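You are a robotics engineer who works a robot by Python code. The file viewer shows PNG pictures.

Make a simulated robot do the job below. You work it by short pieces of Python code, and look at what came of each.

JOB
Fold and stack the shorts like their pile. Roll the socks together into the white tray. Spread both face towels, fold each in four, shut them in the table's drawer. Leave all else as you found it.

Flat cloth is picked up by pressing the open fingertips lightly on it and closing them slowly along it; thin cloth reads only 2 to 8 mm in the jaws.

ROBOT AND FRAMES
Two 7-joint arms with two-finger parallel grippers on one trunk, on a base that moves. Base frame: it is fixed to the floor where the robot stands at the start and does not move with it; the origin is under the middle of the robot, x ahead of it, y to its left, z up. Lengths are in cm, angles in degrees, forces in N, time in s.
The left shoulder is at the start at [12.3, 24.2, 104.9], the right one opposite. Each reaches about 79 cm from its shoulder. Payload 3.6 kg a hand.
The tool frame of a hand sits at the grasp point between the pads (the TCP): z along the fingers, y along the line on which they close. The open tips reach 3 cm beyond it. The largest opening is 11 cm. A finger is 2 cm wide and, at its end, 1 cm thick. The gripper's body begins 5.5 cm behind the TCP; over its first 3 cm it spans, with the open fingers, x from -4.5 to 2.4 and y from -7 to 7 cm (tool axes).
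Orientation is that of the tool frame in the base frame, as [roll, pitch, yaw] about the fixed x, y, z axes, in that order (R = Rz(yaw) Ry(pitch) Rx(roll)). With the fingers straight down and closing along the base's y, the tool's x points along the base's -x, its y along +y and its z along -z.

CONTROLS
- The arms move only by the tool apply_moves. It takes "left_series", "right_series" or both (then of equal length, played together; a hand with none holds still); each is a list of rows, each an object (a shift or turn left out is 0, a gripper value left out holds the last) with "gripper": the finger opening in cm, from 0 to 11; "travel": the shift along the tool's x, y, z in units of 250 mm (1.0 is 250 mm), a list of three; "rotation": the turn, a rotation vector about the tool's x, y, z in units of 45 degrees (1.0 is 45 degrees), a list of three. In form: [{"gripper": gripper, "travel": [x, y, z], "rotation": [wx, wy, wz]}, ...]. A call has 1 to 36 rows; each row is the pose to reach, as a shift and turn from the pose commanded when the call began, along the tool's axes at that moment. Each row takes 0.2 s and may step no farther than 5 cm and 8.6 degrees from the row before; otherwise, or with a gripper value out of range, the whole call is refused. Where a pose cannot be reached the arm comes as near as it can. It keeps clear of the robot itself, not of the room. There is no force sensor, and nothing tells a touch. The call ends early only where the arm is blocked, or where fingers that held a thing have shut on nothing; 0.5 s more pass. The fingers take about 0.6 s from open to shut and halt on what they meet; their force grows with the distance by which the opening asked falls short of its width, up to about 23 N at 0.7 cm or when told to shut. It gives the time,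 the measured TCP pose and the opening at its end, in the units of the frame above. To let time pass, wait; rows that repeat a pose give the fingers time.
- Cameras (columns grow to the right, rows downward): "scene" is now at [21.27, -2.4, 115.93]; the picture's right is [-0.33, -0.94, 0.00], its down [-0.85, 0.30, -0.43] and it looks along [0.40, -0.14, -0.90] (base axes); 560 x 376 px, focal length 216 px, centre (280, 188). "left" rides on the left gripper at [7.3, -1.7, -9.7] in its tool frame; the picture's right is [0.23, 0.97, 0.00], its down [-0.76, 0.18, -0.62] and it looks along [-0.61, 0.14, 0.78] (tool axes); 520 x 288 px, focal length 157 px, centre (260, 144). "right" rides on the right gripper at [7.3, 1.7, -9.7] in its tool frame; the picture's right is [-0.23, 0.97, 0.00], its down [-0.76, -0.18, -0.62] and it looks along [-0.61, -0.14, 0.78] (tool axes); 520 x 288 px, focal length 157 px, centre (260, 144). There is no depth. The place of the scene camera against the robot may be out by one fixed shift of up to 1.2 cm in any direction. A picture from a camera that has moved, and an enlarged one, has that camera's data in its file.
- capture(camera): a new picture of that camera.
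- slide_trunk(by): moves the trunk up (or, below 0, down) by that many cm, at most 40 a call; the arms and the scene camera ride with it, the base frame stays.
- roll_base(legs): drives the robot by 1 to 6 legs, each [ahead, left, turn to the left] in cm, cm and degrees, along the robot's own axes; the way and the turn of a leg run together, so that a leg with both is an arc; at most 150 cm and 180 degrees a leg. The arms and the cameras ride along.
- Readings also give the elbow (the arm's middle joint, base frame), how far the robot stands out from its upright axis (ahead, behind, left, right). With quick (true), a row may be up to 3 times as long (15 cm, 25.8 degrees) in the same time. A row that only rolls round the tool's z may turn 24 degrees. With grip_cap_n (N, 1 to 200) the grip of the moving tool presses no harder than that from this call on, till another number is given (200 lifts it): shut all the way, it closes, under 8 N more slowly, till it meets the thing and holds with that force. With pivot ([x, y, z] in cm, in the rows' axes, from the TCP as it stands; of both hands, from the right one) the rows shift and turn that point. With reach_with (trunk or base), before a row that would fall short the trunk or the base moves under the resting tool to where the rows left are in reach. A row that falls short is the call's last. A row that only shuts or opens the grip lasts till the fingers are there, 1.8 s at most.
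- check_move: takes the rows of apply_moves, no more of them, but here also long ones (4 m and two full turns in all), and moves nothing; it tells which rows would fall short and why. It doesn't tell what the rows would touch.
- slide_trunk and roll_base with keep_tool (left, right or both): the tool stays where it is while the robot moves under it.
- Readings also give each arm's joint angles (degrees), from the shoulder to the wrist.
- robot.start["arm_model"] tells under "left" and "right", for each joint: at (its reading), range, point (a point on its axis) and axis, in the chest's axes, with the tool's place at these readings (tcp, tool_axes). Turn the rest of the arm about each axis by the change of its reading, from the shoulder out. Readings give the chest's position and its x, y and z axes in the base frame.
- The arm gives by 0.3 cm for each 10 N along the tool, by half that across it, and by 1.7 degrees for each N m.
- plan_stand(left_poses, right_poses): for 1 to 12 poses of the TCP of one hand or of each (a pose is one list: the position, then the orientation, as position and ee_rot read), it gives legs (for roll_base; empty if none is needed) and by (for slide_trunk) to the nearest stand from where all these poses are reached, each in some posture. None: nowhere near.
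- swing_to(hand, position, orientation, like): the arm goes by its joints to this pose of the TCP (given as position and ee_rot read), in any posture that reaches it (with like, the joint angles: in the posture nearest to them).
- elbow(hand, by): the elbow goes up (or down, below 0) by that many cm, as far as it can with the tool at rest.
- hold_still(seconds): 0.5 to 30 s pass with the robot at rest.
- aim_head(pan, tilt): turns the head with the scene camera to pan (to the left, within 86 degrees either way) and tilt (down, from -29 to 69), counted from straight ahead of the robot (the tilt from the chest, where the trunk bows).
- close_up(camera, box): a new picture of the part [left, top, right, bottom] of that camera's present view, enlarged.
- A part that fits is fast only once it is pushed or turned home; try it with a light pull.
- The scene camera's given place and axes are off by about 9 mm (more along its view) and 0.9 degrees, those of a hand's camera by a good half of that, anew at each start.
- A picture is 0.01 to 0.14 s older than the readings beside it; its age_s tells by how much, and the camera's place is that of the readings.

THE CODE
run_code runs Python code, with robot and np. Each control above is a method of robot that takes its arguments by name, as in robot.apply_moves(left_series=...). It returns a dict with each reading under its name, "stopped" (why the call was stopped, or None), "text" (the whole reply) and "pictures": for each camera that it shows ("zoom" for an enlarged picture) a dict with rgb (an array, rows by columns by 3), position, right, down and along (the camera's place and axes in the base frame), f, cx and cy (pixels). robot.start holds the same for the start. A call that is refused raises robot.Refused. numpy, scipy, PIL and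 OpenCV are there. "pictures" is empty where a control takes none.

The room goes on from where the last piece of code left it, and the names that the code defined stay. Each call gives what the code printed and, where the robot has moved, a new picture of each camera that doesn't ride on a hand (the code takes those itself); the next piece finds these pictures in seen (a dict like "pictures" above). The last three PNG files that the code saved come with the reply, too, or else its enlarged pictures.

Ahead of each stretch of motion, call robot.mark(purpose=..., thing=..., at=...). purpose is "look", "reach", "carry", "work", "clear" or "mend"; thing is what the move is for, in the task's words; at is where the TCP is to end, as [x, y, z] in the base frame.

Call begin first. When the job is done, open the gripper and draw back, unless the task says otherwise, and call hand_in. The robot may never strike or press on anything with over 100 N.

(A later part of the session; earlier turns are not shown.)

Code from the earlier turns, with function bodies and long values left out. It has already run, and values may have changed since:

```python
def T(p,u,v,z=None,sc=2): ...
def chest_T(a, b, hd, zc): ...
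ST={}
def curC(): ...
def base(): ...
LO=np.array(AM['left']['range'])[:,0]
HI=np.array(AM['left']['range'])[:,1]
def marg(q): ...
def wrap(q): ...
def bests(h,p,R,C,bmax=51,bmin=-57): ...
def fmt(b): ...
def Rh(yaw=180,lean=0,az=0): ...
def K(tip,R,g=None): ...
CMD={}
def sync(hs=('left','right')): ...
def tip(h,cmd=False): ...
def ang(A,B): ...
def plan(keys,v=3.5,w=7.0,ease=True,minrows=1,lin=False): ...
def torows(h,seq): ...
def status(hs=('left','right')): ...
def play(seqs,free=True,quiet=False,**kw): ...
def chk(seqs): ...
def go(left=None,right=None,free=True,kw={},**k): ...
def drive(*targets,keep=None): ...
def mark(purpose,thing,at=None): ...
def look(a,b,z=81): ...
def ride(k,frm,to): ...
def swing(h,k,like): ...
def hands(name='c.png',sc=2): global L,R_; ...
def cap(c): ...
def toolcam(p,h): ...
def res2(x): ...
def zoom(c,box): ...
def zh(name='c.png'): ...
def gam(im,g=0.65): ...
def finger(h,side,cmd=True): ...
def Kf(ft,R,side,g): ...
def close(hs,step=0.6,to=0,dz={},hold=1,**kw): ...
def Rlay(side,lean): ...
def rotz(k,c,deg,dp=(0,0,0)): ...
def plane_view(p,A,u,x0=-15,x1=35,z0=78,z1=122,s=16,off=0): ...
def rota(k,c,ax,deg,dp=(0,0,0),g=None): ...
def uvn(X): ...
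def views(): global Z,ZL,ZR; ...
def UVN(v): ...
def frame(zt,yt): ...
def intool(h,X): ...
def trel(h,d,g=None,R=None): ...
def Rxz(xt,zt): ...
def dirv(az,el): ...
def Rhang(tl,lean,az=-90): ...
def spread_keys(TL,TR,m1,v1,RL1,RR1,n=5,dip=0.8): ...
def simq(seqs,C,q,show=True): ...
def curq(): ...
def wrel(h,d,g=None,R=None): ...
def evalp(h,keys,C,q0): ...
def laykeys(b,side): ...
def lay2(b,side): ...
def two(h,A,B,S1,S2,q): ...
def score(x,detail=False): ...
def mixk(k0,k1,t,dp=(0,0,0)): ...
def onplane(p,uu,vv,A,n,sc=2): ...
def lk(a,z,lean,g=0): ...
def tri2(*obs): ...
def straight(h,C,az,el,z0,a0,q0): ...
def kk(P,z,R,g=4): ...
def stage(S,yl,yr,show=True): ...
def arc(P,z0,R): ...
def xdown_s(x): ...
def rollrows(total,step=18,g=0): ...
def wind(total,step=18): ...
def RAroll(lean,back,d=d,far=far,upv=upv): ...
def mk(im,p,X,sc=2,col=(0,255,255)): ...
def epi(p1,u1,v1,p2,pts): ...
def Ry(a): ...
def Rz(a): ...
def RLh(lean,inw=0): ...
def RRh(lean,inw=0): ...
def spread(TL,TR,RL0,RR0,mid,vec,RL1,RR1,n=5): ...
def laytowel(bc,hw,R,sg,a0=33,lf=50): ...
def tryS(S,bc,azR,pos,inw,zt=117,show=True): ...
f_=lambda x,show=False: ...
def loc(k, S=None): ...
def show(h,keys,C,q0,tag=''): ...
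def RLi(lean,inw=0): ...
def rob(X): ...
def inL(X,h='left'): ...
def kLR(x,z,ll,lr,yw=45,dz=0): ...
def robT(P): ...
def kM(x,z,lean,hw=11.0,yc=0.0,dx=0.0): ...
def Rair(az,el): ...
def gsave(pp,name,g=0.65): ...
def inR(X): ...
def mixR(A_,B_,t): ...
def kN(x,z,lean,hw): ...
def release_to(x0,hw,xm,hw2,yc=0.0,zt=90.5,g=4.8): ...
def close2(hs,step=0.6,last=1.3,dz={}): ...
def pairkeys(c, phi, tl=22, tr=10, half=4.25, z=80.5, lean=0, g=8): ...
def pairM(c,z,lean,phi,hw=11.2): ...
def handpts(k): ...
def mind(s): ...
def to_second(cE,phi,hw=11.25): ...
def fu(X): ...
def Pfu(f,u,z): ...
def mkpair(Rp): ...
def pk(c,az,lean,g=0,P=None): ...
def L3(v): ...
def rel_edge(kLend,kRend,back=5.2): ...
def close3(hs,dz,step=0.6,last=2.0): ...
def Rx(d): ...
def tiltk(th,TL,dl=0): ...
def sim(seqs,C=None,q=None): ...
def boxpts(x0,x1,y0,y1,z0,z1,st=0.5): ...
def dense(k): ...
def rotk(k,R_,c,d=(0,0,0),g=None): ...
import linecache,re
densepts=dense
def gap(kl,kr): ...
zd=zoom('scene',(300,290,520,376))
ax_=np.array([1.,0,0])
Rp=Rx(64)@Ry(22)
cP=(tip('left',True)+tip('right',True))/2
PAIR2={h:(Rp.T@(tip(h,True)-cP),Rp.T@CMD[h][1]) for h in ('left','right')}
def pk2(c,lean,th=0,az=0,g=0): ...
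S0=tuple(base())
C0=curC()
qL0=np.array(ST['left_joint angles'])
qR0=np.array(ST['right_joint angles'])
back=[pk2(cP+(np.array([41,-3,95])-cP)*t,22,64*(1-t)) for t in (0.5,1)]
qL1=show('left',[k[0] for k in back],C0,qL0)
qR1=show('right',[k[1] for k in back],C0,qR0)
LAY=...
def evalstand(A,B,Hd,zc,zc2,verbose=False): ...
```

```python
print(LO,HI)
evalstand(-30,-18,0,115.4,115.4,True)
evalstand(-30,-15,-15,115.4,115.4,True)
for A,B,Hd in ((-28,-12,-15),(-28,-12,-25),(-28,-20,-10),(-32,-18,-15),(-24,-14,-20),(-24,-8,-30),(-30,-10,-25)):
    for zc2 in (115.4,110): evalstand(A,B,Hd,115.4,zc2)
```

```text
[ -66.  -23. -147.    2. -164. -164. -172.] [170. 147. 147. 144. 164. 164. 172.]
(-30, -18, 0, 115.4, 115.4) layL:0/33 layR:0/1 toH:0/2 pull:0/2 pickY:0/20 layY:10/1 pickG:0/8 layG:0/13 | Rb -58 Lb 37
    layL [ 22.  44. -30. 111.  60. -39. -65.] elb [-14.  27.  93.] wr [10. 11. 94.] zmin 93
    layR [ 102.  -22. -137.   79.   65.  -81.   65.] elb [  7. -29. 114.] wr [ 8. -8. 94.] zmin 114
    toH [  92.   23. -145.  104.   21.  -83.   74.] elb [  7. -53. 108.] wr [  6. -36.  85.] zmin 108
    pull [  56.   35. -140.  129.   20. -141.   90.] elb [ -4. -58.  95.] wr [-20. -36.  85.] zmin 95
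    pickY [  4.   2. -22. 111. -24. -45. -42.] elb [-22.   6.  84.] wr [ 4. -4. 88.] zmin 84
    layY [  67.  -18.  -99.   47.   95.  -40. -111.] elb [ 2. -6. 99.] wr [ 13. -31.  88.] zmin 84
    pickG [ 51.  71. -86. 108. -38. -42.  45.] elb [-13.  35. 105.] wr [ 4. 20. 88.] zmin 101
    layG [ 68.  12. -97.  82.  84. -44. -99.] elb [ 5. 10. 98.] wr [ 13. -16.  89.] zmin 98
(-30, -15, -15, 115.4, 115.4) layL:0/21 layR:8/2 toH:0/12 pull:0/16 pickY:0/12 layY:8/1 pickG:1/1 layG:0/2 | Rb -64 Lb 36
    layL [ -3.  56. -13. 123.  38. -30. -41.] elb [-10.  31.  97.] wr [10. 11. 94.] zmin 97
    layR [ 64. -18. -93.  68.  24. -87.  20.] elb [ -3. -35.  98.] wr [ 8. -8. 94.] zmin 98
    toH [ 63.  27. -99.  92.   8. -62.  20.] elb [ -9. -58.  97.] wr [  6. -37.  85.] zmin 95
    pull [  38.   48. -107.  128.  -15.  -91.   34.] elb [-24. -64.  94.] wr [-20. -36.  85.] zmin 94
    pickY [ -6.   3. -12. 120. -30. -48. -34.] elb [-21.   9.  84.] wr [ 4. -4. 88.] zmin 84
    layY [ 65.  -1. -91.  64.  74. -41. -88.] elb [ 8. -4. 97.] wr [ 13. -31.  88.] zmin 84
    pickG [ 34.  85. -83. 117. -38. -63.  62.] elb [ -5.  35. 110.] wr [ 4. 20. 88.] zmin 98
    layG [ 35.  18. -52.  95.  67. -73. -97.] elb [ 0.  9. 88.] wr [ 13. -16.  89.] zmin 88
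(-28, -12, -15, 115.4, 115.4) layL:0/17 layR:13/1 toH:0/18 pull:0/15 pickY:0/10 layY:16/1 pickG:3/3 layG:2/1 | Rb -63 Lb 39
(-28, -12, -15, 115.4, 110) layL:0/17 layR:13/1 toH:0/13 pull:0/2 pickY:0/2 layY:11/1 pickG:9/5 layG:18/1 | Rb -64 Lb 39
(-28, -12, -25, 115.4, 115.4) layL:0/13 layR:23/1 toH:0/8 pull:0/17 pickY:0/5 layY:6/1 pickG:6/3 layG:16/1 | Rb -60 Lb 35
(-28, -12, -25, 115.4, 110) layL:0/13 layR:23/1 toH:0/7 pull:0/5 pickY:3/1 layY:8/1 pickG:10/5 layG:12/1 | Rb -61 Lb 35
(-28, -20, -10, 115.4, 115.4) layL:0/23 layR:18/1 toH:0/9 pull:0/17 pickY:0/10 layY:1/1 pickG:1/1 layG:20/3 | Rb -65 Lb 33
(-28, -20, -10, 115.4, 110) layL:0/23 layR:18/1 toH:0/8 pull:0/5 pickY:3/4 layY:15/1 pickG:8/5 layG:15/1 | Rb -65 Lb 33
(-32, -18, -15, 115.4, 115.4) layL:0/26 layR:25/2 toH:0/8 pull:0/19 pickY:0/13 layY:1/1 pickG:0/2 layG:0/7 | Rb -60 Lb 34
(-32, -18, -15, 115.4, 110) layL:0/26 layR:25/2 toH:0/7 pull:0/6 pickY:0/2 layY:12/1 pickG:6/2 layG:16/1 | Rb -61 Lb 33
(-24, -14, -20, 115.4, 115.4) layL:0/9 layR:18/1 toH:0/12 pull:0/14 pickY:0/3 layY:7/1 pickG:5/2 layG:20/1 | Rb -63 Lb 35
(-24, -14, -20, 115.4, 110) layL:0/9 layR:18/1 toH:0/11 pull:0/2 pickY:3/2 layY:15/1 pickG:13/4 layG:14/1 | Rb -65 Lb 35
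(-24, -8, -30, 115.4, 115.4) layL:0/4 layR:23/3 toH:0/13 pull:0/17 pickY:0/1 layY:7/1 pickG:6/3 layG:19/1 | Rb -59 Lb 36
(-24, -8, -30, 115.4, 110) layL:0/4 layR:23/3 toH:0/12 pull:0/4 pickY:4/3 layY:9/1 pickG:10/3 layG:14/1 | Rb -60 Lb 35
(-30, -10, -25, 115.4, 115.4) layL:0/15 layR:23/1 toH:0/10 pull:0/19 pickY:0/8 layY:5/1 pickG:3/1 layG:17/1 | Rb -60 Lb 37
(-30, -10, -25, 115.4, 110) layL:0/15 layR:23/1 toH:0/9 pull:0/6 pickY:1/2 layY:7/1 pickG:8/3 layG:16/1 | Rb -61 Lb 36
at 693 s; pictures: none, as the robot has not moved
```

```python
def evalA(A,B,Hd,zc=115.4,lean=55,bl=-4.5):
    C=chest_T(A,B,Hd,zc); out=[]
    S=(A,B,Hd)
    lay=[pk2((a_,bl,z_),l_) for a_,z_,l_ in LAY[::3]]
    eL=evalp('left',[k[0] for k in lay],C,qL1); eR=evalp('right',[k[1] for k in lay],C,qR1)
    out+= [('layL',eL),('layR',eR)]
    RH_=RRh(lean)
    e1=evalp('right',[K((18,-22,84),RH_),K((19,-36.5,77),RH_),K((23.9,-36.5,72),RH_)],C,eR['q']); out.append(('toH',e1))
    e2=evalp('right',[K((-2,-36.5,72),RH_)],C,e1['q']); out.append(('pull',e2))
    print((A,B,Hd,zc,lean),' '.join('%s:%.0f/%.0f'%(n,e['err'],e['marg']) for n,e in out),'Rb %.0f %.0f'%(e1['bmin'],e2['bmin']),eR['q'].round(0),e1['q'].round(0),e2['q'].round(0))
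for A in (-24,-28,-32):
    for B,Hd in ((-10,3.7),(-10,-5),(-6,0),(-6,-6),(-14,3.7)):
        evalA(A,B,Hd)
```

```text
(-24, -10, 3.7, 115.4, 55) layL:0/24 layR:0/13 toH:0/3 pull:0/6 Rb -58 -58 [ 101.   -4. -134.  108.   62. -106.   84.] [  83.   51. -141.  117.    3.  -84.   67.] [  40.   55. -139.  129.  -10. -130.   84.]
(-24, -10, -5, 115.4, 55) layL:0/17 layR:0/11 toH:0/5 pull:0/3 Rb -58 -59 [ 101.  -12. -132.  101.   59.  -98.   75.] [  86.   40. -140.  112.    5.  -79.   63.] [  52.   51. -144.  130.  -11. -121.   75.]
(-24, -6, 0, 115.4, 55) layL:0/22 layR:0/15 toH:0/1 pull:0/2 Rb -57 -57 [  99.    2. -132.  111.   55. -106.   79.] [  85.   53. -141.  114.   -4.  -75.   63.] [  48.   62. -144.  128.  -21. -116.   79.]
(-24, -6, -6, 115.4, 55) layL:0/18 layR:0/16 toH:0/2 pull:0/2 Rb -57 -58 [  98.   -4. -131.  106.   53. -100.   73.] [  88.   44. -142.  110.   -1.  -72.   62.] [  55.   61. -145.  129.  -23. -107.   70.]
(-24, -14, 3.7, 115.4, 55) layL:0/23 layR:0/10 toH:0/2 pull:0/2 Rb -58 -58 [ 103.  -13. -135.  101.   67. -101.   83.] [  86.   40. -145.  117.   13.  -93.   75.] [  40.   46. -138.  129.    4. -143.   90.]
(-28, -10, 3.7, 115.4, 55) layL:0/31 layR:0/15 toH:0/4 pull:0/6 Rb -58 -58 [ 100.   -1. -132.  102.   57.  -98.   74.] [  86.   48. -140.  111.    4.  -77.   65.] [  49.   56. -140.  130.   -8. -123.   81.]
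(-28, -10, -5, 115.4, 55) layL:0/24 layR:0/12 toH:0/2 pull:0/1 Rb -56 -59 [ 100.  -11. -132.   93.   55.  -89.   67.] [  90.   34. -143.  105.    7.  -73.   65.] [  61.   50. -146.  130.   -6. -117.   75.]
(-28, -6, 0, 115.4, 55) layL:0/29 layR:0/17 toH:0/2 pull:0/1 Rb -56 -57 [  98.    4. -130.  105.   51.  -97.   69.] [  88.   49. -141.  107.   -2.  -69.   63.] [  57.   62. -145.  129.  -18. -110.   76.]
(-28, -6, -6, 115.4, 55) layL:0/24 layR:0/18 toH:0/3 pull:0/2 Rb -56 -58 [  98.   -3. -129.   99.   49.  -91.   64.] [  89.   41. -141.  103.    0.  -65.   60.] [  62.   60. -145.  129.  -19. -102.   68.]
(-28, -14, 3.7, 115.4, 55) layL:0/31 layR:0/14 toH:0/4 pull:0/5 Rb -58 -58 [ 102.   -9. -133.   95.   62.  -94.   74.] [  87.   40. -142.  111.   12.  -84.   69.] [  48.   47. -138.  130.    4. -135.   85.]
(-32, -10, 3.7, 115.4, 55) layL:0/39 layR:0/16 toH:0/2 pull:0/4 Rb -56 -57 [ 100.    1. -131.   95.   53.  -90.   66.] [  90.   44. -142.  104.    5.  -71.   65.] [  58.   55. -143.  130.   -5. -118.   79.]
(-32, -10, -5, 115.4, 55) layL:0/32 layR:0/7 toH:0/3 pull:0/1 Rb -55 -58 [ 101.  -11. -133.   85.   53.  -80.   61.] [  92.   31. -143.   98.    8.  -65.   63.] [  68.   48. -146.  129.   -3. -111.   73.]
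(-32, -6, 0, 115.4, 55) layL:0/38 layR:0/18 toH:0/2 pull:0/1 Rb -54 -57 [  98.    5. -129.   97.   48.  -88.   62.] [  91.   45. -142.  101.   -0.  -62.   63.] [  64.   62. -145.  129.  -16. -103.   72.]
(-32, -6, -6, 115.4, 55) layL:0/32 layR:0/14 toH:0/1 pull:0/1 Rb -54 -58 [  98.   -3. -130.   91.   47.  -82.   58.] [  92.   35. -143.   96.    1.  -59.   62.] [  69.   57. -146.  128.  -14.  -98.   67.]
(-32, -14, 3.7, 115.4, 55) layL:0/40 layR:0/14 toH:0/1 pull:0/2 Rb -56 -58 [ 101.   -8. -133.   88.   58.  -86.   66.] [  91.   35. -145.  105.   13.  -77.   70.] [  57.   46. -141.  130.    8. -129.   85.]
at 693 s; pictures: none, as the robot has not moved
```

```python
mark('carry','yellow face towel',(36,-4.5,93.5))
drive((-27.5,-10.4,3.7))
S2=tuple(base()); H=S2[2]; RH=Rz(H)
status()
Rp=Rz(H-S0[2])@Rx(64)@Ry(22)
cP=(tip('left',True)+tip('right',True))/2
cE=np.array([36.2,-4.5,93.8])
ks=[pk2(cP+(cE-cP)*t+np.array([0,0,1.5*np.sin(np.pi*t)]),22+2*t,64*(1-t)) for t in (1/3,2/3,1)]
s=plan(dict(left=[k[0] for k in ks],right=[k[1] for k in ks]),v=2.5,w=6)
sim(s); chk(s); print(len(s['left']))
```

```text
base [-27.39 -10.43   3.7 ] None [62.0, 31.0, 32.0, 42.0]
  left tip [ 31.01   2.61 104.03] d [0. 0. 0.] dR0.0 w 0.99 elb [ 10.  18. 121.] q [110, 9, -91, 78, 125, -140, 8]
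  right tip [30.99  1.35 96.95] d [0. 0. 0.] dR0.0 w 1.02 elb [ 12. -44. 109.] q [88, 26, -91, 95, 65, -24, 17]
   left max elbow b 26 min 18, minz 103 maxerr 0.0 minmarg 25
   right max elbow b -32 min -43, minz 110 maxerr 0.0 minmarg 28
every row is in reach
13
at 695 s; pictures: scene
```

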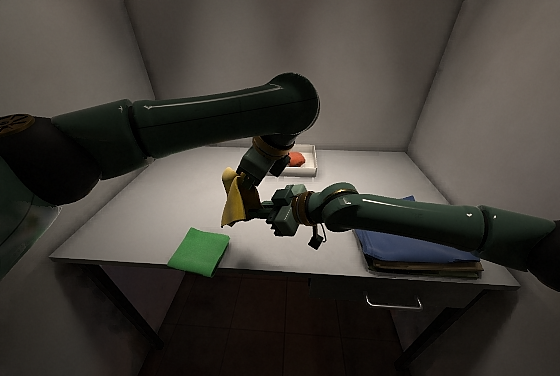

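```python
play(s,free=False)
z1=zoom('scene',(225,185,315,270)); gsave(z1,'z1.png',0.55)
z2=zoom('right',(170,20,370,200)); gsave(z2,'z2.png',0.6)
z3=zoom('left',(150,0,350,180)); gsave(z3,'z3.png',0.6)
```

```text
rows 13 t 700.6
  left tip [36.12 -1.17 94.81] d [-0.06 -0.04 -0.04] dR0.2 w 0.99 elb [  6.  26. 103.] q [73, 24, -51, 80, 98, -84, -34]
  right tip [36.21 -7.91 92.77] d [-0.01 -0.04  0.02] dR0.0 w 0.99 elb [ 13. -32. 120.] q [112, 5, -113, 73, 105, -76, 6]
at 701 s; pictures: scene, z1.png, z2.png, z3.png
```

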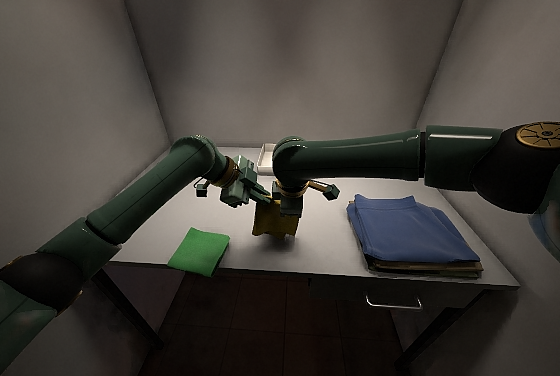

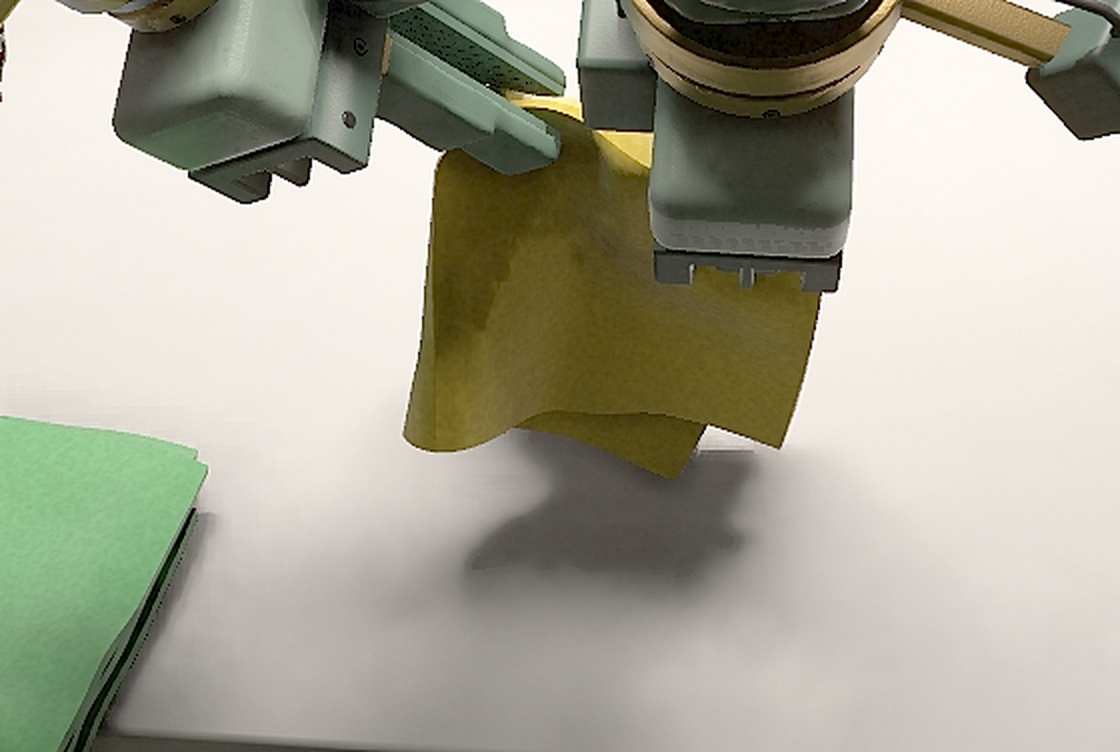

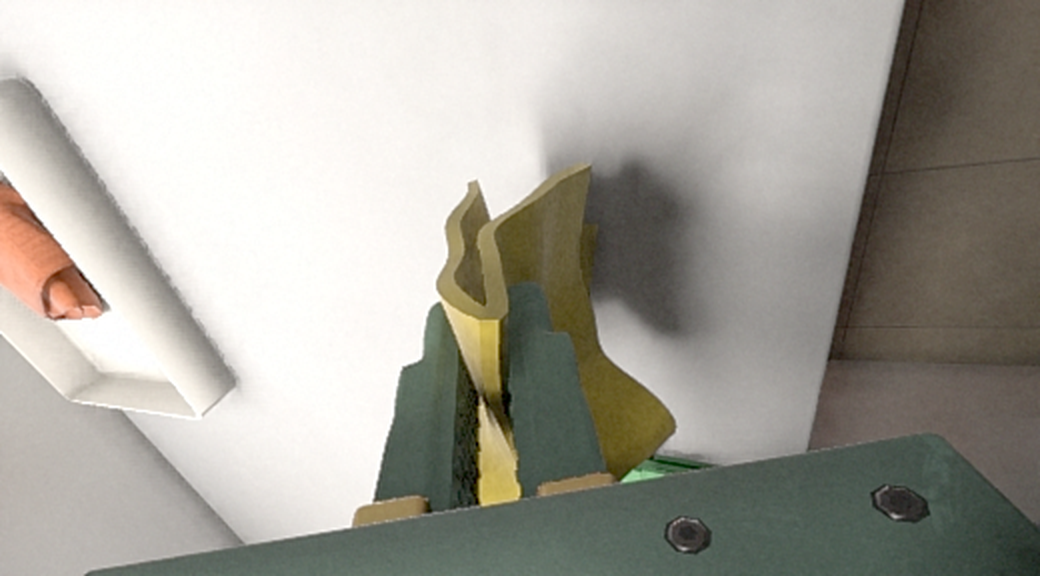

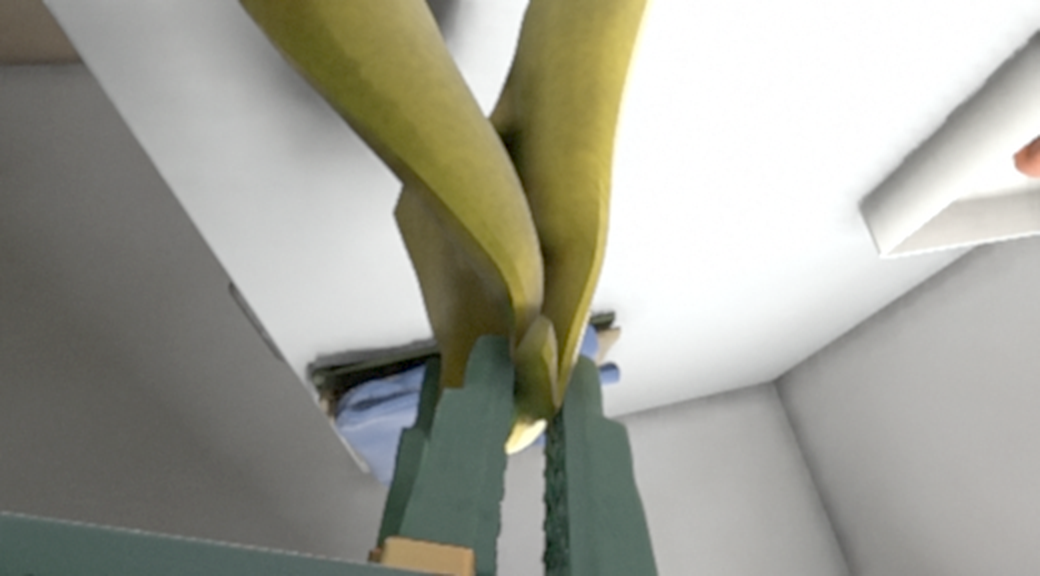

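```python
A=tri2((z1,782,447),(z2,590,165)); print('outer near',A,inR(A[0]))
B=tri2((z1,675,478),(z2,597,225)); print('inner near',B,inR(B[0]),np.linalg.norm(A[0]-B[0]))
Cc=tri2((z1,425,449),(z2,676,428)); print('crease near',Cc,inR(Cc[0]))
z4=zoom('right',(232,62,302,142)); gsave(z4,'z4.png',0.55)
z5=zoom('scene',(255,185,300,215)); gsave(z5,'z5.png',0.8)
```

```text
outer near (array([35.36, -9.33, 83.63]), array([0.27, 0.27])) [ 1.48  4.52 10.98]
inner near (array([36.09, -5.82, 80.98]), array([0.26, 0.26])) [-2.03  4.96 13.71] 4.4637762258456215
crease near (array([31.99,  1.58, 86.39]), array([0.17, 0.17])) [-9.45  6.5   7.13]
at 701 s; pictures: z4.png, z5.png
```

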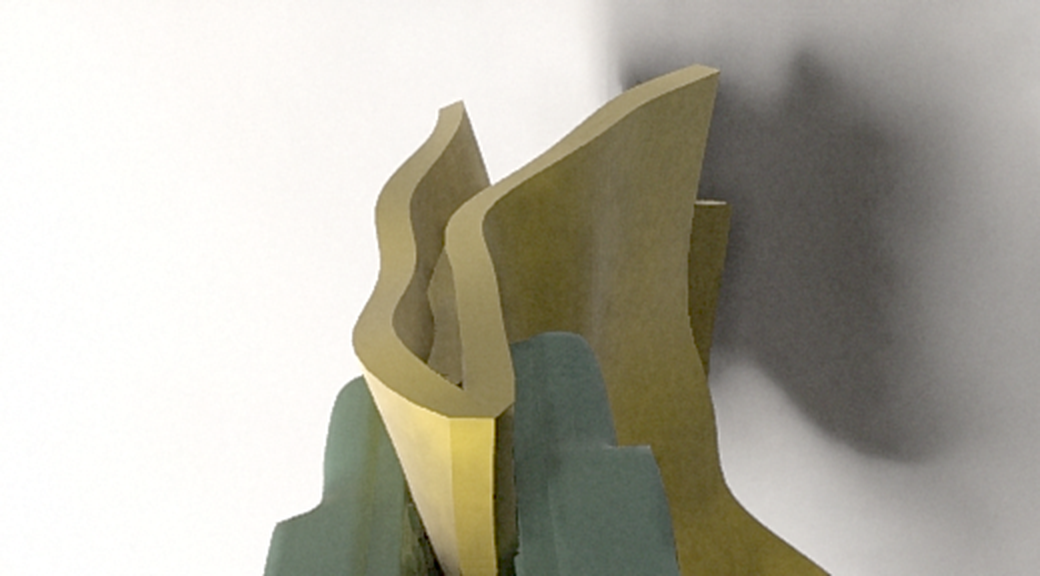

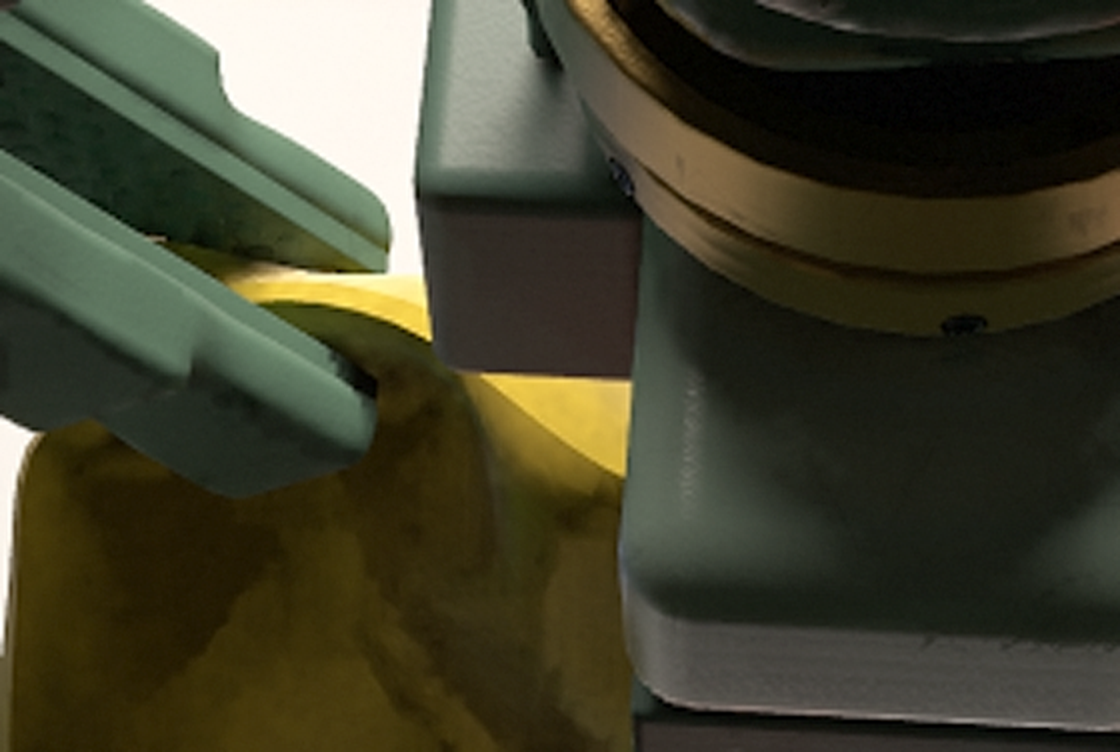

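```python
PAIR2['right']=(PAIR2['right'][0]+np.array([0.15,-0.6,0]),PAIR2['right'][1]); PAIR2['left']=(PAIR2['left'][0]+np.array([-0.15,0.55,0]),PAIR2['left'][1])
k=pk2(cE+np.array([0.3,0,0.0]),27)
go(left=[k[0]],right=[k[1]],v=1,w=3,free=False)
z1=zoom('scene',(225,185,315,270)); gsave(z1,'z1.png',0.55)
z2=zoom('right',(170,20,370,200)); gsave(z2,'z2.png',0.6)
```

```text
rows 3 t 702.1
  left tip [36.15 -0.75 94.73] d [-0.12 -0.15 -0.04] dR0.4 w 0.99 elb [  5.  27. 103.] q [71, 25, -50, 82, 96, -82, -36]
  right tip [36.66 -8.32 92.92] d [-0.04  0.12  0.1 ] dR0.5 w 1.02 elb [ 13. -33. 120.] q [112, 6, -114, 75, 101, -74, 9]
at 702 s; pictures: scene, z1.png, z2.png
```

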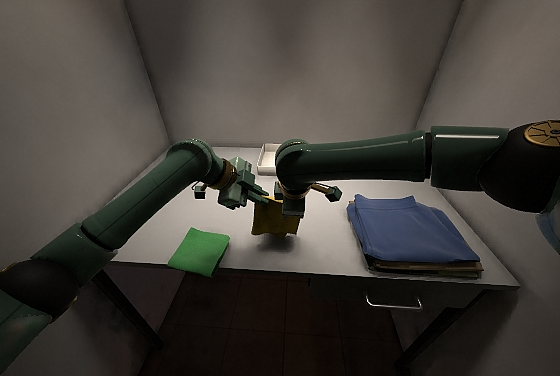

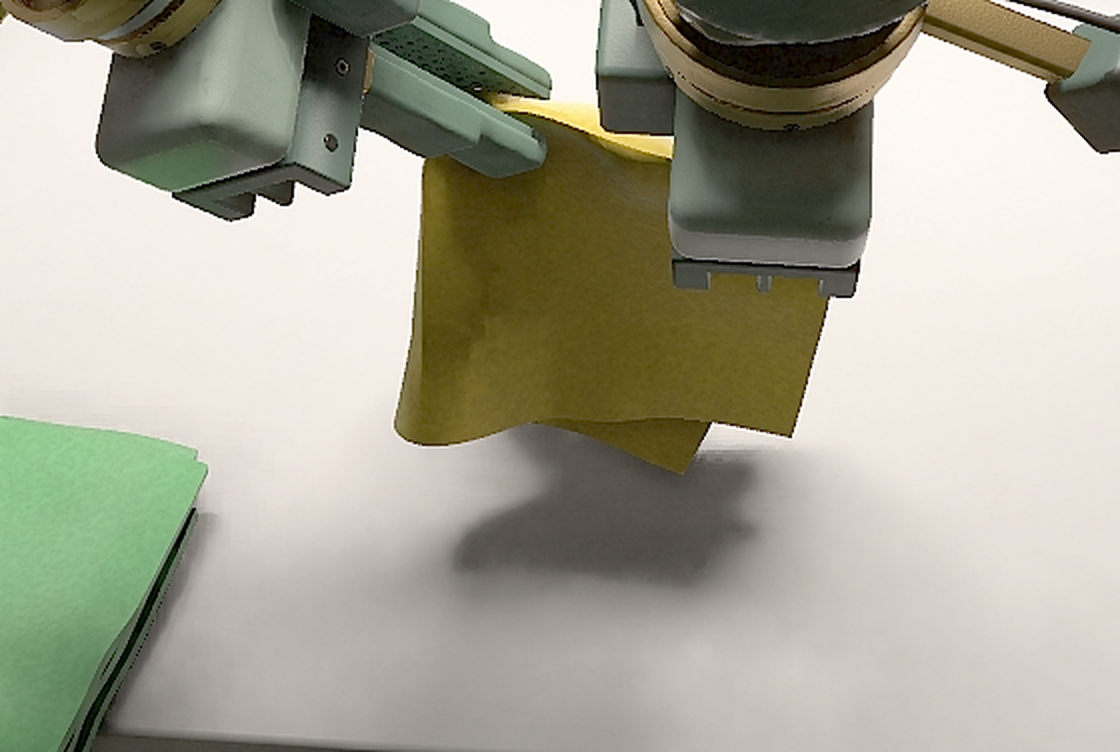

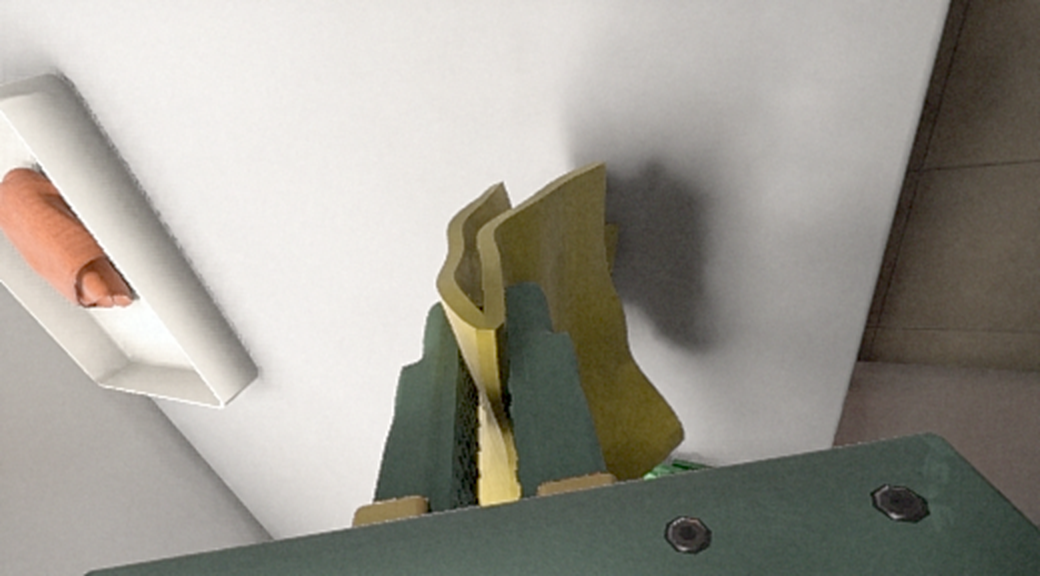

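```python
off=Ry(56)@PAIR2['right'][0]; print(off)
cF=np.array([25.9,0,82.9])-off; print(cF)
LAY=[(39.2,94.0,37),(41,93.2,46),(38,91.6,48),(35,89.9,50),(32.2,88.2,52),(29.8,86.5,54),(27.7,85.0,55),(26.1,84.1,56),(cF[0],cF[2],56)]
ks=[pk2((a_,-4.5,z_),l_) for a_,z_,l_ in LAY]
s=plan(dict(left=[k[0] for k in ks],right=[k[1] for k in ks]),v=[1.8,1.6,1.8,2,2,1.8,1.5,1.2,1.0],w=6)
sim(s); chk(s); print(len(s['left']))
for h in ('left','right'):
    k=s[h][-1]; P=densepts((k[0],k[1],1.0)); m=P[:,0]>25.3; print(h,'tip',(k[0]+3*k[1][:,2]).round(1),'lowest over table',P[m,2].min() if m.any() else None)
    lo=min((densepts((k[0],k[1],1.0))[densepts((k[0],k[1],1.0))[:,0]>25.3,2].min() if (densepts((k[0],k[1],1.0))[:,0]>25.3).any() else 99) for k in s[h]); print('  path min z over table',lo)
```

```text
[ 0.66 -3.97 -0.75]
[25.24  3.97 83.65]
   left max elbow b 32 min 26, minz 91 maxerr 0.0 minmarg 28
   right max elbow b -30 min -33, minz 114 maxerr 0.0 minmarg 16
every row is in reach
17
left tip [24.6 -0.6 84.4] lowest over table 84.49516404577192
  path min z over table 83.50266897777689
right tip [25.9 -8.5 82.9] lowest over table 82.06370577139135
  path min z over table 81.76797536513816
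at 703 s; pictures: scene
```

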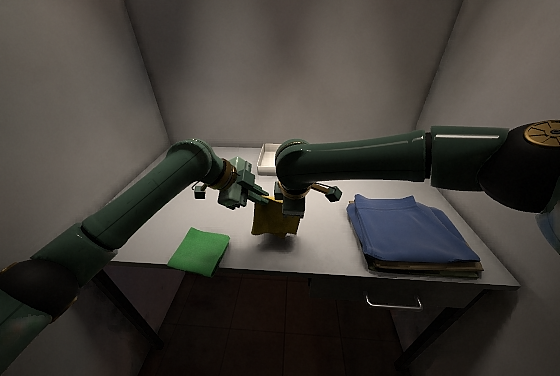

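```python
CAMB={'left':boxpts(5.3,9.8,-3.9,0.5,-12.5,-8),'right':boxpts(5.3,9.8,-0.5,3.9,-12.5,-8)}
def hp(h,k): return np.vstack([densepts(k),k[0]+CAMB[h]@k[1].T])
def boxd(P,lo,hi): return np.linalg.norm(np.maximum(0,np.maximum(np.array(lo)-P,P-np.array(hi))),axis=1).min()
print([round(boxd(hp('left',(k[0],k[1],1.0)),(21,10,79),(35,23,82.5)),1) for k in s['left']])
```

```text
[np.float64(13.5), np.float64(13.2), np.float64(12.6), np.float64(11.3), np.float64(10.4), np.float64(9.5), np.float64(8.5), np.float64(7.6), np.float64(6.5), np.float64(5.5), np.float64(4.4), np.float64(3.4), np.float64(2.5), np.float64(1.8), np.float64(1.3), np.float64(1.4), np.float64(1.6)]
at 703 s; pictures: none, as the robot has not moved
```

```python
ks=[pk2((a_,-5.3,z_),l_) for a_,z_,l_ in LAY]
s=plan(dict(left=[k[0] for k in ks],right=[k[1] for k in ks]),v=[1.8,1.6,1.8,2,2,1.8,1.5,1.2,1.0],w=6)
mark('work','yellow face towel',(cF[0],-5.3,cF[2]))
play(s,free=False)
z1=zoom('scene',(225,205,315,290)); gsave(z1,'z1.png',0.55)
z2=zoom('right',(150,20,390,220)); gsave(z2,'z2.png',0.7)
z3=zoom('left',(150,0,390,200)); gsave(z3,'z3.png',0.7)
```

```text
rows 17 t 706.5
  left tip [24.41 -1.61 84.46] d [-0.17 -0.22  0.06] dR0.3 w 0.99 elb [-11.  31.  91.] q [29, 35, -44, 116, 41, -48, -44]
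  right tip [25.95 -9.03 83.05] d [0.04 0.23 0.14] dR0.3 w 1.02 elb [ 13. -32. 112.] q [98, 4, -126, 106, 56, -104, 72]
at 707 s; pictures: scene, z1.png, z2.png, z3.png
```

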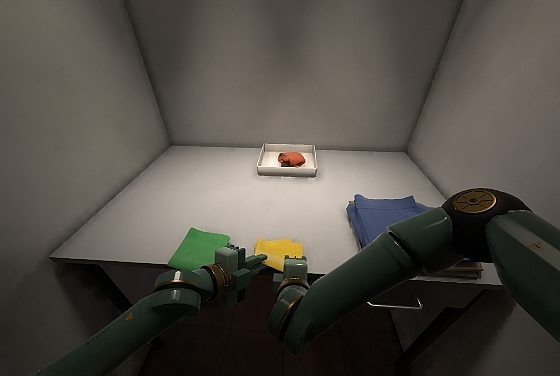

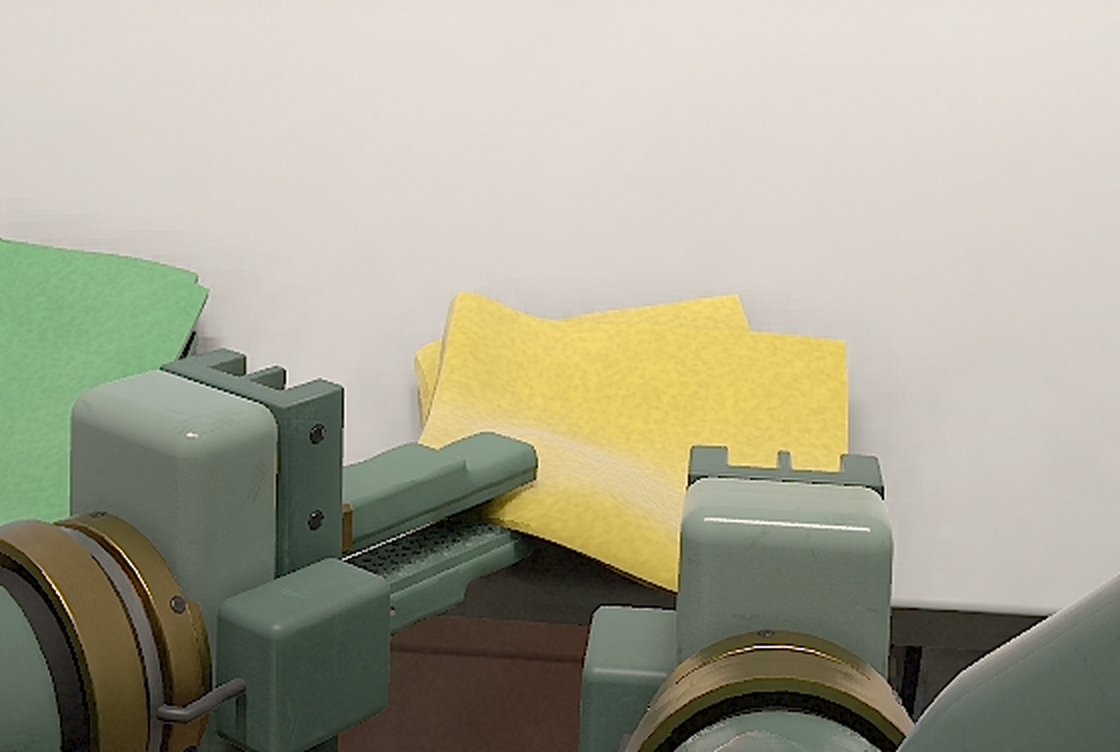

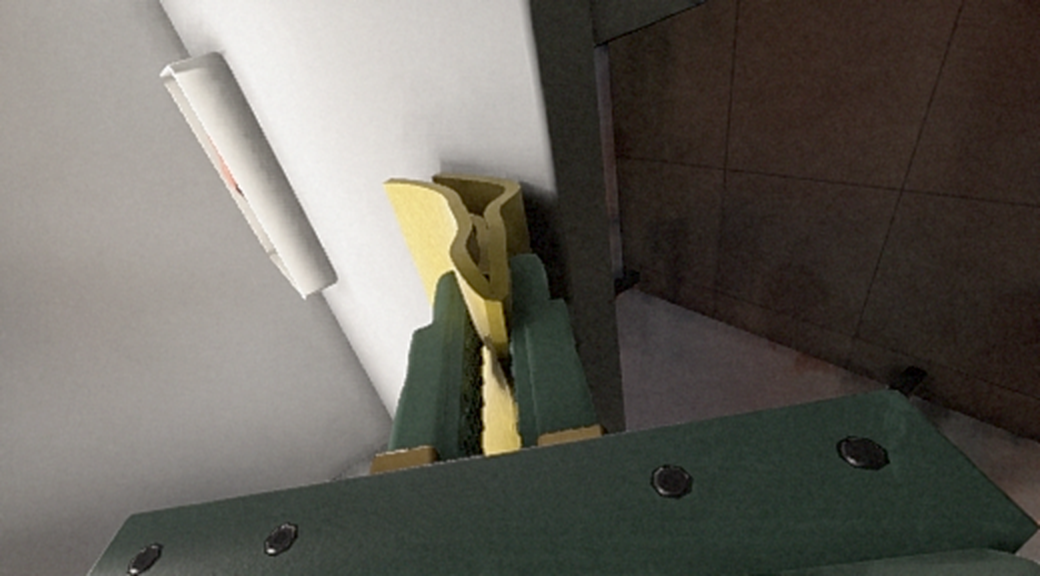

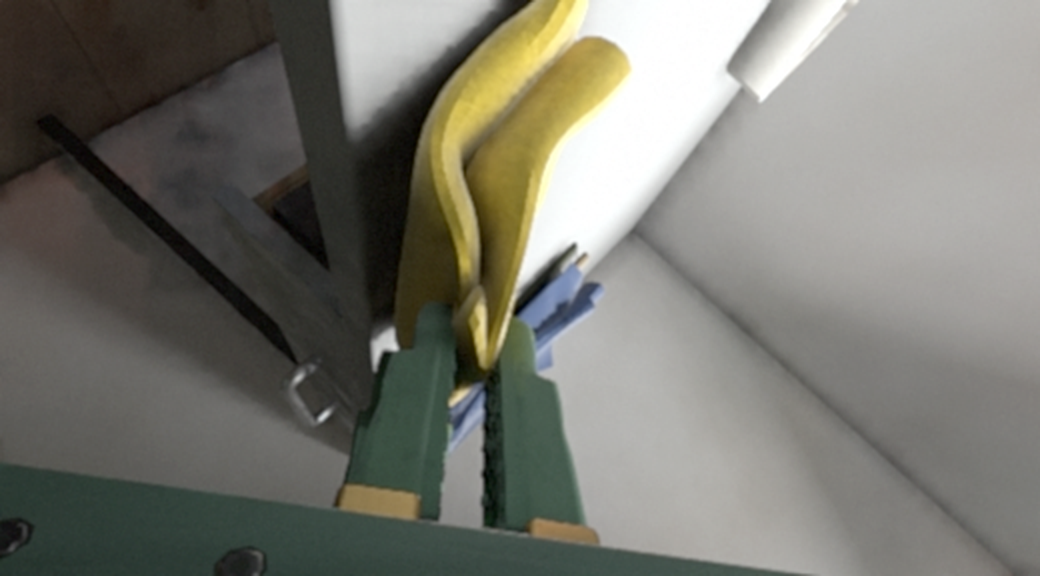

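```python
keys=sorted([k for k,v in linecache.cache.items() if re.fullmatch(r'code\d+',k) and len(v)==4],key=lambda k:int(k[4:]))
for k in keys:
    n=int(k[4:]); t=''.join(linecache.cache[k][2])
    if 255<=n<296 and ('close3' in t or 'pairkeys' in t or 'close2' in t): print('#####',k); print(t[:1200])
for nm,uv,z in (('L4 corner',(846,341),81.5),('inner corner',(738,295),81.0),('far crease end',(463,293),82.5),('near crease end',(420,350),81.0)):
    print(nm,T(z1,uv[0],uv[1],z).round(1))
```

```text
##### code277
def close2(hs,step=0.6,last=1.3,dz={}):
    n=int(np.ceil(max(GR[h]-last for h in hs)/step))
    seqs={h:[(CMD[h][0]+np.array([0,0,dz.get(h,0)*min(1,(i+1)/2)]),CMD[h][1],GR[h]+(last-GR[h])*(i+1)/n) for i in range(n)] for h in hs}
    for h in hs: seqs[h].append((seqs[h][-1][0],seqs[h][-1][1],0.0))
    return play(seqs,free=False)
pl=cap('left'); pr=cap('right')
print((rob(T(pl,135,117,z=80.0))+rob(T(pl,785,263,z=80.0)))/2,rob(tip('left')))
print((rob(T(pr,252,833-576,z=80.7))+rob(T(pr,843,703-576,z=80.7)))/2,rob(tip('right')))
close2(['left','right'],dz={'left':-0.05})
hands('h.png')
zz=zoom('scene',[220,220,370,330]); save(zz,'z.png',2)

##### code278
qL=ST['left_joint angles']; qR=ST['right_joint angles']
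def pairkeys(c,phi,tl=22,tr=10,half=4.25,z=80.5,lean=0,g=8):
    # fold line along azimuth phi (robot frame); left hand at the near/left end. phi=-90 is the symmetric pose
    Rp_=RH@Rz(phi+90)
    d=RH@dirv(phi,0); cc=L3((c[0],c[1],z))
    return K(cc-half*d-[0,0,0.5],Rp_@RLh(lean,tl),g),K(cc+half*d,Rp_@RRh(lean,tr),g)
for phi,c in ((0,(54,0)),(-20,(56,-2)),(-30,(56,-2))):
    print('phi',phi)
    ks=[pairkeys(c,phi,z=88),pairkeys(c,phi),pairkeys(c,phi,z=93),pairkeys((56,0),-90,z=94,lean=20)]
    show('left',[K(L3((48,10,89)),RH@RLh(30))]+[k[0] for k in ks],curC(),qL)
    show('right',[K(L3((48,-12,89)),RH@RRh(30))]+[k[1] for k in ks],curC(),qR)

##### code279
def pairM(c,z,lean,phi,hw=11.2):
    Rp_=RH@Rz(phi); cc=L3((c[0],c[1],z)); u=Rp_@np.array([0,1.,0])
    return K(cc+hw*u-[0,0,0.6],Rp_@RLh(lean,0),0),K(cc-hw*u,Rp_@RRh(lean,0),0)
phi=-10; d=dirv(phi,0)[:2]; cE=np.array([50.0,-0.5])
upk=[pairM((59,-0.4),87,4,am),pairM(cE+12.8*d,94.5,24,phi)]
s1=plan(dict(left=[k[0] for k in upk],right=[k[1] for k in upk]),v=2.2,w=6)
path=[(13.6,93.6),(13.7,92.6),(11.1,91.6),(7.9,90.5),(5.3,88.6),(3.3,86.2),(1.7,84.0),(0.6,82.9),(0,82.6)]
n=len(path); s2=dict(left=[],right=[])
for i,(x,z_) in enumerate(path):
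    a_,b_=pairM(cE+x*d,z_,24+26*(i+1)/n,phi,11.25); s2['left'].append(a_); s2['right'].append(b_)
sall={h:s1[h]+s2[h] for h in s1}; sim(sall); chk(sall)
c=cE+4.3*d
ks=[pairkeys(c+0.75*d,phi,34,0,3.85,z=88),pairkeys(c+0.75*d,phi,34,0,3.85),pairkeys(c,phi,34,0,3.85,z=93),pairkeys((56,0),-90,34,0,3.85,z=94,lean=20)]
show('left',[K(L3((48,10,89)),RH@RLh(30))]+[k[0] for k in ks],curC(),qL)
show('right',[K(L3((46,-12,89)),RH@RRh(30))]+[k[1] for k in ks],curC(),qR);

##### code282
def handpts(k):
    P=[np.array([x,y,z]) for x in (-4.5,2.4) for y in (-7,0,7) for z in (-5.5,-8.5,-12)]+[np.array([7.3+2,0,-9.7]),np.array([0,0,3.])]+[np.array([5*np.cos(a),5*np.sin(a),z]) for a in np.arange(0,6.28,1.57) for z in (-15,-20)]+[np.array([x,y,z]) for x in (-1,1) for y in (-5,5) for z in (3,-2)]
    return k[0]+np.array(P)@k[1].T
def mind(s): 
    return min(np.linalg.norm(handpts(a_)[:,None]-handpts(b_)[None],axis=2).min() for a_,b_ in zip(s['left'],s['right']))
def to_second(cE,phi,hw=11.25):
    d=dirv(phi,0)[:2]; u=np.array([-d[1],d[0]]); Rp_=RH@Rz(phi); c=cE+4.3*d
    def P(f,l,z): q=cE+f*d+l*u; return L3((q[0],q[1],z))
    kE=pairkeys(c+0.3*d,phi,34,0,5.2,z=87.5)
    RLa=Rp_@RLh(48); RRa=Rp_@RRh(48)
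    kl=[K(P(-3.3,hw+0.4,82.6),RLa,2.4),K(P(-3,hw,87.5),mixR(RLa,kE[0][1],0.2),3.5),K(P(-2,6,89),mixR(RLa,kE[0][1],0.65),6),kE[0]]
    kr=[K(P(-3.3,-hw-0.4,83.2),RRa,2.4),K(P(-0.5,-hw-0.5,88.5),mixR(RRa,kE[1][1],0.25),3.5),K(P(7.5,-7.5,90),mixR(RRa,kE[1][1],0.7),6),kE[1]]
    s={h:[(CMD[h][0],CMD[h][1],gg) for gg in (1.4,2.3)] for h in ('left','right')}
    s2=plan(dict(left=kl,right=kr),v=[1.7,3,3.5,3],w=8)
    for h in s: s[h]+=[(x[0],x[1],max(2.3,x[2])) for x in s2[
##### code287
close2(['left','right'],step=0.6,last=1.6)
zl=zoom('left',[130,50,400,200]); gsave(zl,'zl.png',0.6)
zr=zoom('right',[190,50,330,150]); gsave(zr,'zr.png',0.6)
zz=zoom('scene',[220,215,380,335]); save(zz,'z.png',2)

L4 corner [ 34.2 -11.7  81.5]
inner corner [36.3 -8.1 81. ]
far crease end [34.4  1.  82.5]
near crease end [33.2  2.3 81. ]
at 707 s; pictures: none, as the robot has not moved
```

```python
C1=curC(); qL=np.array(ST['left_joint angles']); qR=np.array(ST['right_joint angles'])
for cU,az in (((36,0,102),-20),((34,0,102),-25),((34,-4,102),-25),((32,2,104),-30)):
    cU=np.array(cU,float)
    ks=[pk2((27.5,-5.2,88),50,0,-2),pk2((31,-4,94),38,0,az*0.4),pk2(cU,12,0,az)]
    print(cU,az)
    ql=show('left',[ks[-1][0]],C1,evalp('left',[k[0] for k in ks[:2]],C1,qL)['q']); qr=show('right',[ks[-1][1]],C1,evalp('right',[k[1] for k in ks[:2]],C1,qR)['q'])
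    e_=dirv(az+90,0); E=cU-e_*6.3+np.array([0,0,-3])
    Rt=Rair(az+90,15)
    qr=show('right',[K(E-3*Rt[:,2],Rt),K(E+4*Rt[:,2],Rt),K(E+4*Rt[:,2]+[0,0,3],Rt@Rz(-90))],C1,qr,'ins')
    show('left',[K(cU+[0,0,0],Rz(az)@RLh(10,0))],C1,ql,'mid')
```

```text
[ 36.   0. 102.] -20
    left 0 err0.0 marg27 elb [ 10.  20. 115.] b[20,30] [  97.   12.  -58.   32.  137. -119.  -55.]
    right 0 err0.0 marg14 elb [ 11. -24. 121.] b[-32,-24] [ 113.   -9. -100.   43.  129. -106.   19.]
   ins right 0 err0.0 marg17 elb [  0. -42.  91.] b[-49,-30] [ 41.  20. -32.  82. 147. -45. -83.]
   ins right 1 err0.0 marg20 elb [  3. -37.  92.] b[-40,-37] [ 48.  11. -36.  74. 143. -41. -84.]
   ins right 2 err0.0 marg17 elb [  2. -33.  91.] b[-37,-33] [  44.    3.  -21.   78.  120.  -51. -155.]
   mid left 0 err0.0 marg33 elb [ 10.  19. 117.] b[19,21] [ 102.   10.  -75.   58.  118. -116.  -28.]
[ 34.   0. 102.] -25
    left 0 err0.0 marg22 elb [ 10.  21. 115.] b[21,30] [  97.   14.  -60.   37.  142. -121.  -54.]
    right 0 err0.0 marg16 elb [ 12. -26. 122.] b[-31,-26] [ 114.   -7. -101.   52.  130. -107.   31.]
   ins right 0 err0.0 marg26 elb [  4. -50.  99.] b[-51,-31] [ 61.  39. -77.  93.  35.  30.   9.]
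   ins right 1 err0.0 marg51 elb [  7. -44.  99.] b[-47,-44] [ 65.  28. -76.  85.  37.  26.  10.]
   ins right 2 err0.0 marg48 elb [  5. -44.  96.] b[-44,-44] [ 57.  25. -60.  89.   1.  16. -46.]
   mid left 0 err0.0 marg29 elb [ 10.  21. 117.] b[21,22] [ 102.   14.  -76.   66.  121. -116.  -28.]
[ 34.  -4. 102.] -25
    left 0 err0.0 marg25 elb [ 10.  19. 115.] b[19,29] [  97.   10.  -59.   38.  139. -118.  -53.]
    right 0 err0.0 marg24 elb [ 12. -30. 123.] b[-33,-30] [ 116.    1. -102.   63.  130. -105.   32.]
   ins right 0 err0.0 marg33 elb [  5. -53. 105.] b[-54,-35] [ 75.  45. -98.  95.  48.  45.  -3.]
   ins right 1 err0.0 marg51 elb [  8. -48. 104.] b[-50,-48] [ 77.  34. -95.  88.  53.  39.  -3.]
   ins right 2 err0.0 marg53 elb [  6. -48. 100.] b[-48,-48] [ 66.  35. -73.  91.  32.  23. -71.]
   mid left 0 err0.0 marg30 elb [ 10.  17. 117.] b[17,20] [ 103.    7.  -77.   61.  120. -115.  -27.]
[ 32.   2. 104.] -30
    left 0 err0.0 marg14 elb [  9.  23. 116.] b[23,31] [  99.   17.  -62.   40.  150. -128.  -53.]
    right 0 err0.0 marg13 elb [ 11. -24. 123.] b[-31,-24] [ 117.  -10. -100.   51.  134. -111.   40.]
   ins right 0 err0.0 marg22 elb [ -1. -47.  92.] b[-50,-29] [ 39.  30. -49. 105.  -9.   8.  47.]
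   ins right 1 err0.0 marg43 elb [  3. -41.  92.] b[-44,-41] [ 48.  20. -53.  95.  -8.   5.  49.]
   ins right 2 err0.0 marg43 elb [  4. -42.  94.] b[-42,-41] [ 52.  21. -54.  98. -50.   1.   5.]
   mid left 0 err0.0 marg22 elb [  9.  24. 118.] b[24,25] [ 104.   19.  -76.   74.  126. -119.  -29.]
at 707 s; pictures: none, as the robot has not moved
```

```python
cU=np.array((32,-2,101.));az=-15
ks=[pk2((27.3,-5.2,87.5),52,0,-2),pk2((30,-4,93.5),40,0,az*0.4),pk2(cU,18,0,az)]
s=plan(dict(left=[k[0] for k in ks],right=[k[1] for k in ks]),v=2.4,w=6)
sim(s); chk(s)
mark('mend','yellow face towel',cU)
play(s,free=False)
# right lets go and turns to point along the fold
e_=dirv(az+90,0); Rt=Rair(az+90,5)
kr=[trel('right',(0,0,-0.3),3.5),K(tip('right',True)+[0,0,2.5]-2.5*e_,mixR(CMD['right'][1],Rt,0.2),5),K(tip('right',True)+[0,0,1.0]-6*e_,mixR(CMD['right'][1],Rt,0.6),6),K(tip('right',True)+[0,0,-3.0]-7*e_,Rt,6)]
s=plan(dict(right=kr),v=[1,2,2.5,2.5],w=8); sim(s); chk(s)
kl=(CMD['left'][0],CMD['left'][1],1.0); print([round(gap(kl,k),1) for k in s['right']])
z1=zoom('scene',(215,160,335,265)); gsave(z1,'z1.png',0.55)
```

```text
left max elbow b 32 min 28, minz 91 maxerr 0.0 minmarg 28
   right max elbow b -30 min -34, minz 113 maxerr 0.0 minmarg 21
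every row is in reach
rows 11 t 709.2
  left tip [ 32.84   1.69 101.95] d [-0.14 -0.1  -0.06] dR0.5 w 0.85 elb [  7.  28. 109.] q [85, 27, -54, 74, 126, -102, -40]
  right tip [ 30.96  -5.69 100.14] d [-0.09  0.15  0.13] dR0.6 w 0.99 elb [ 13. -31. 123.] q [115, 2, -101, 73, 120, -101, 30]
   right max elbow b -31 min -54, minz 94 maxerr 0.0 minmarg 16
every row is in reach
[np.float64(4.5), np.float64(4.5), np.float64(6.3), np.float64(8.0), np.float64(9.0), np.float64(9.9), np.float64(10.8), np.float64(11.6), np.float64(12.2), np.float64(12.6), np.float64(13.1), np.float64(13.6), np.float64(14.1), np.float64(14.5), np.float64(14.7)]
at 710 s; pictures: scene, z1.png
```

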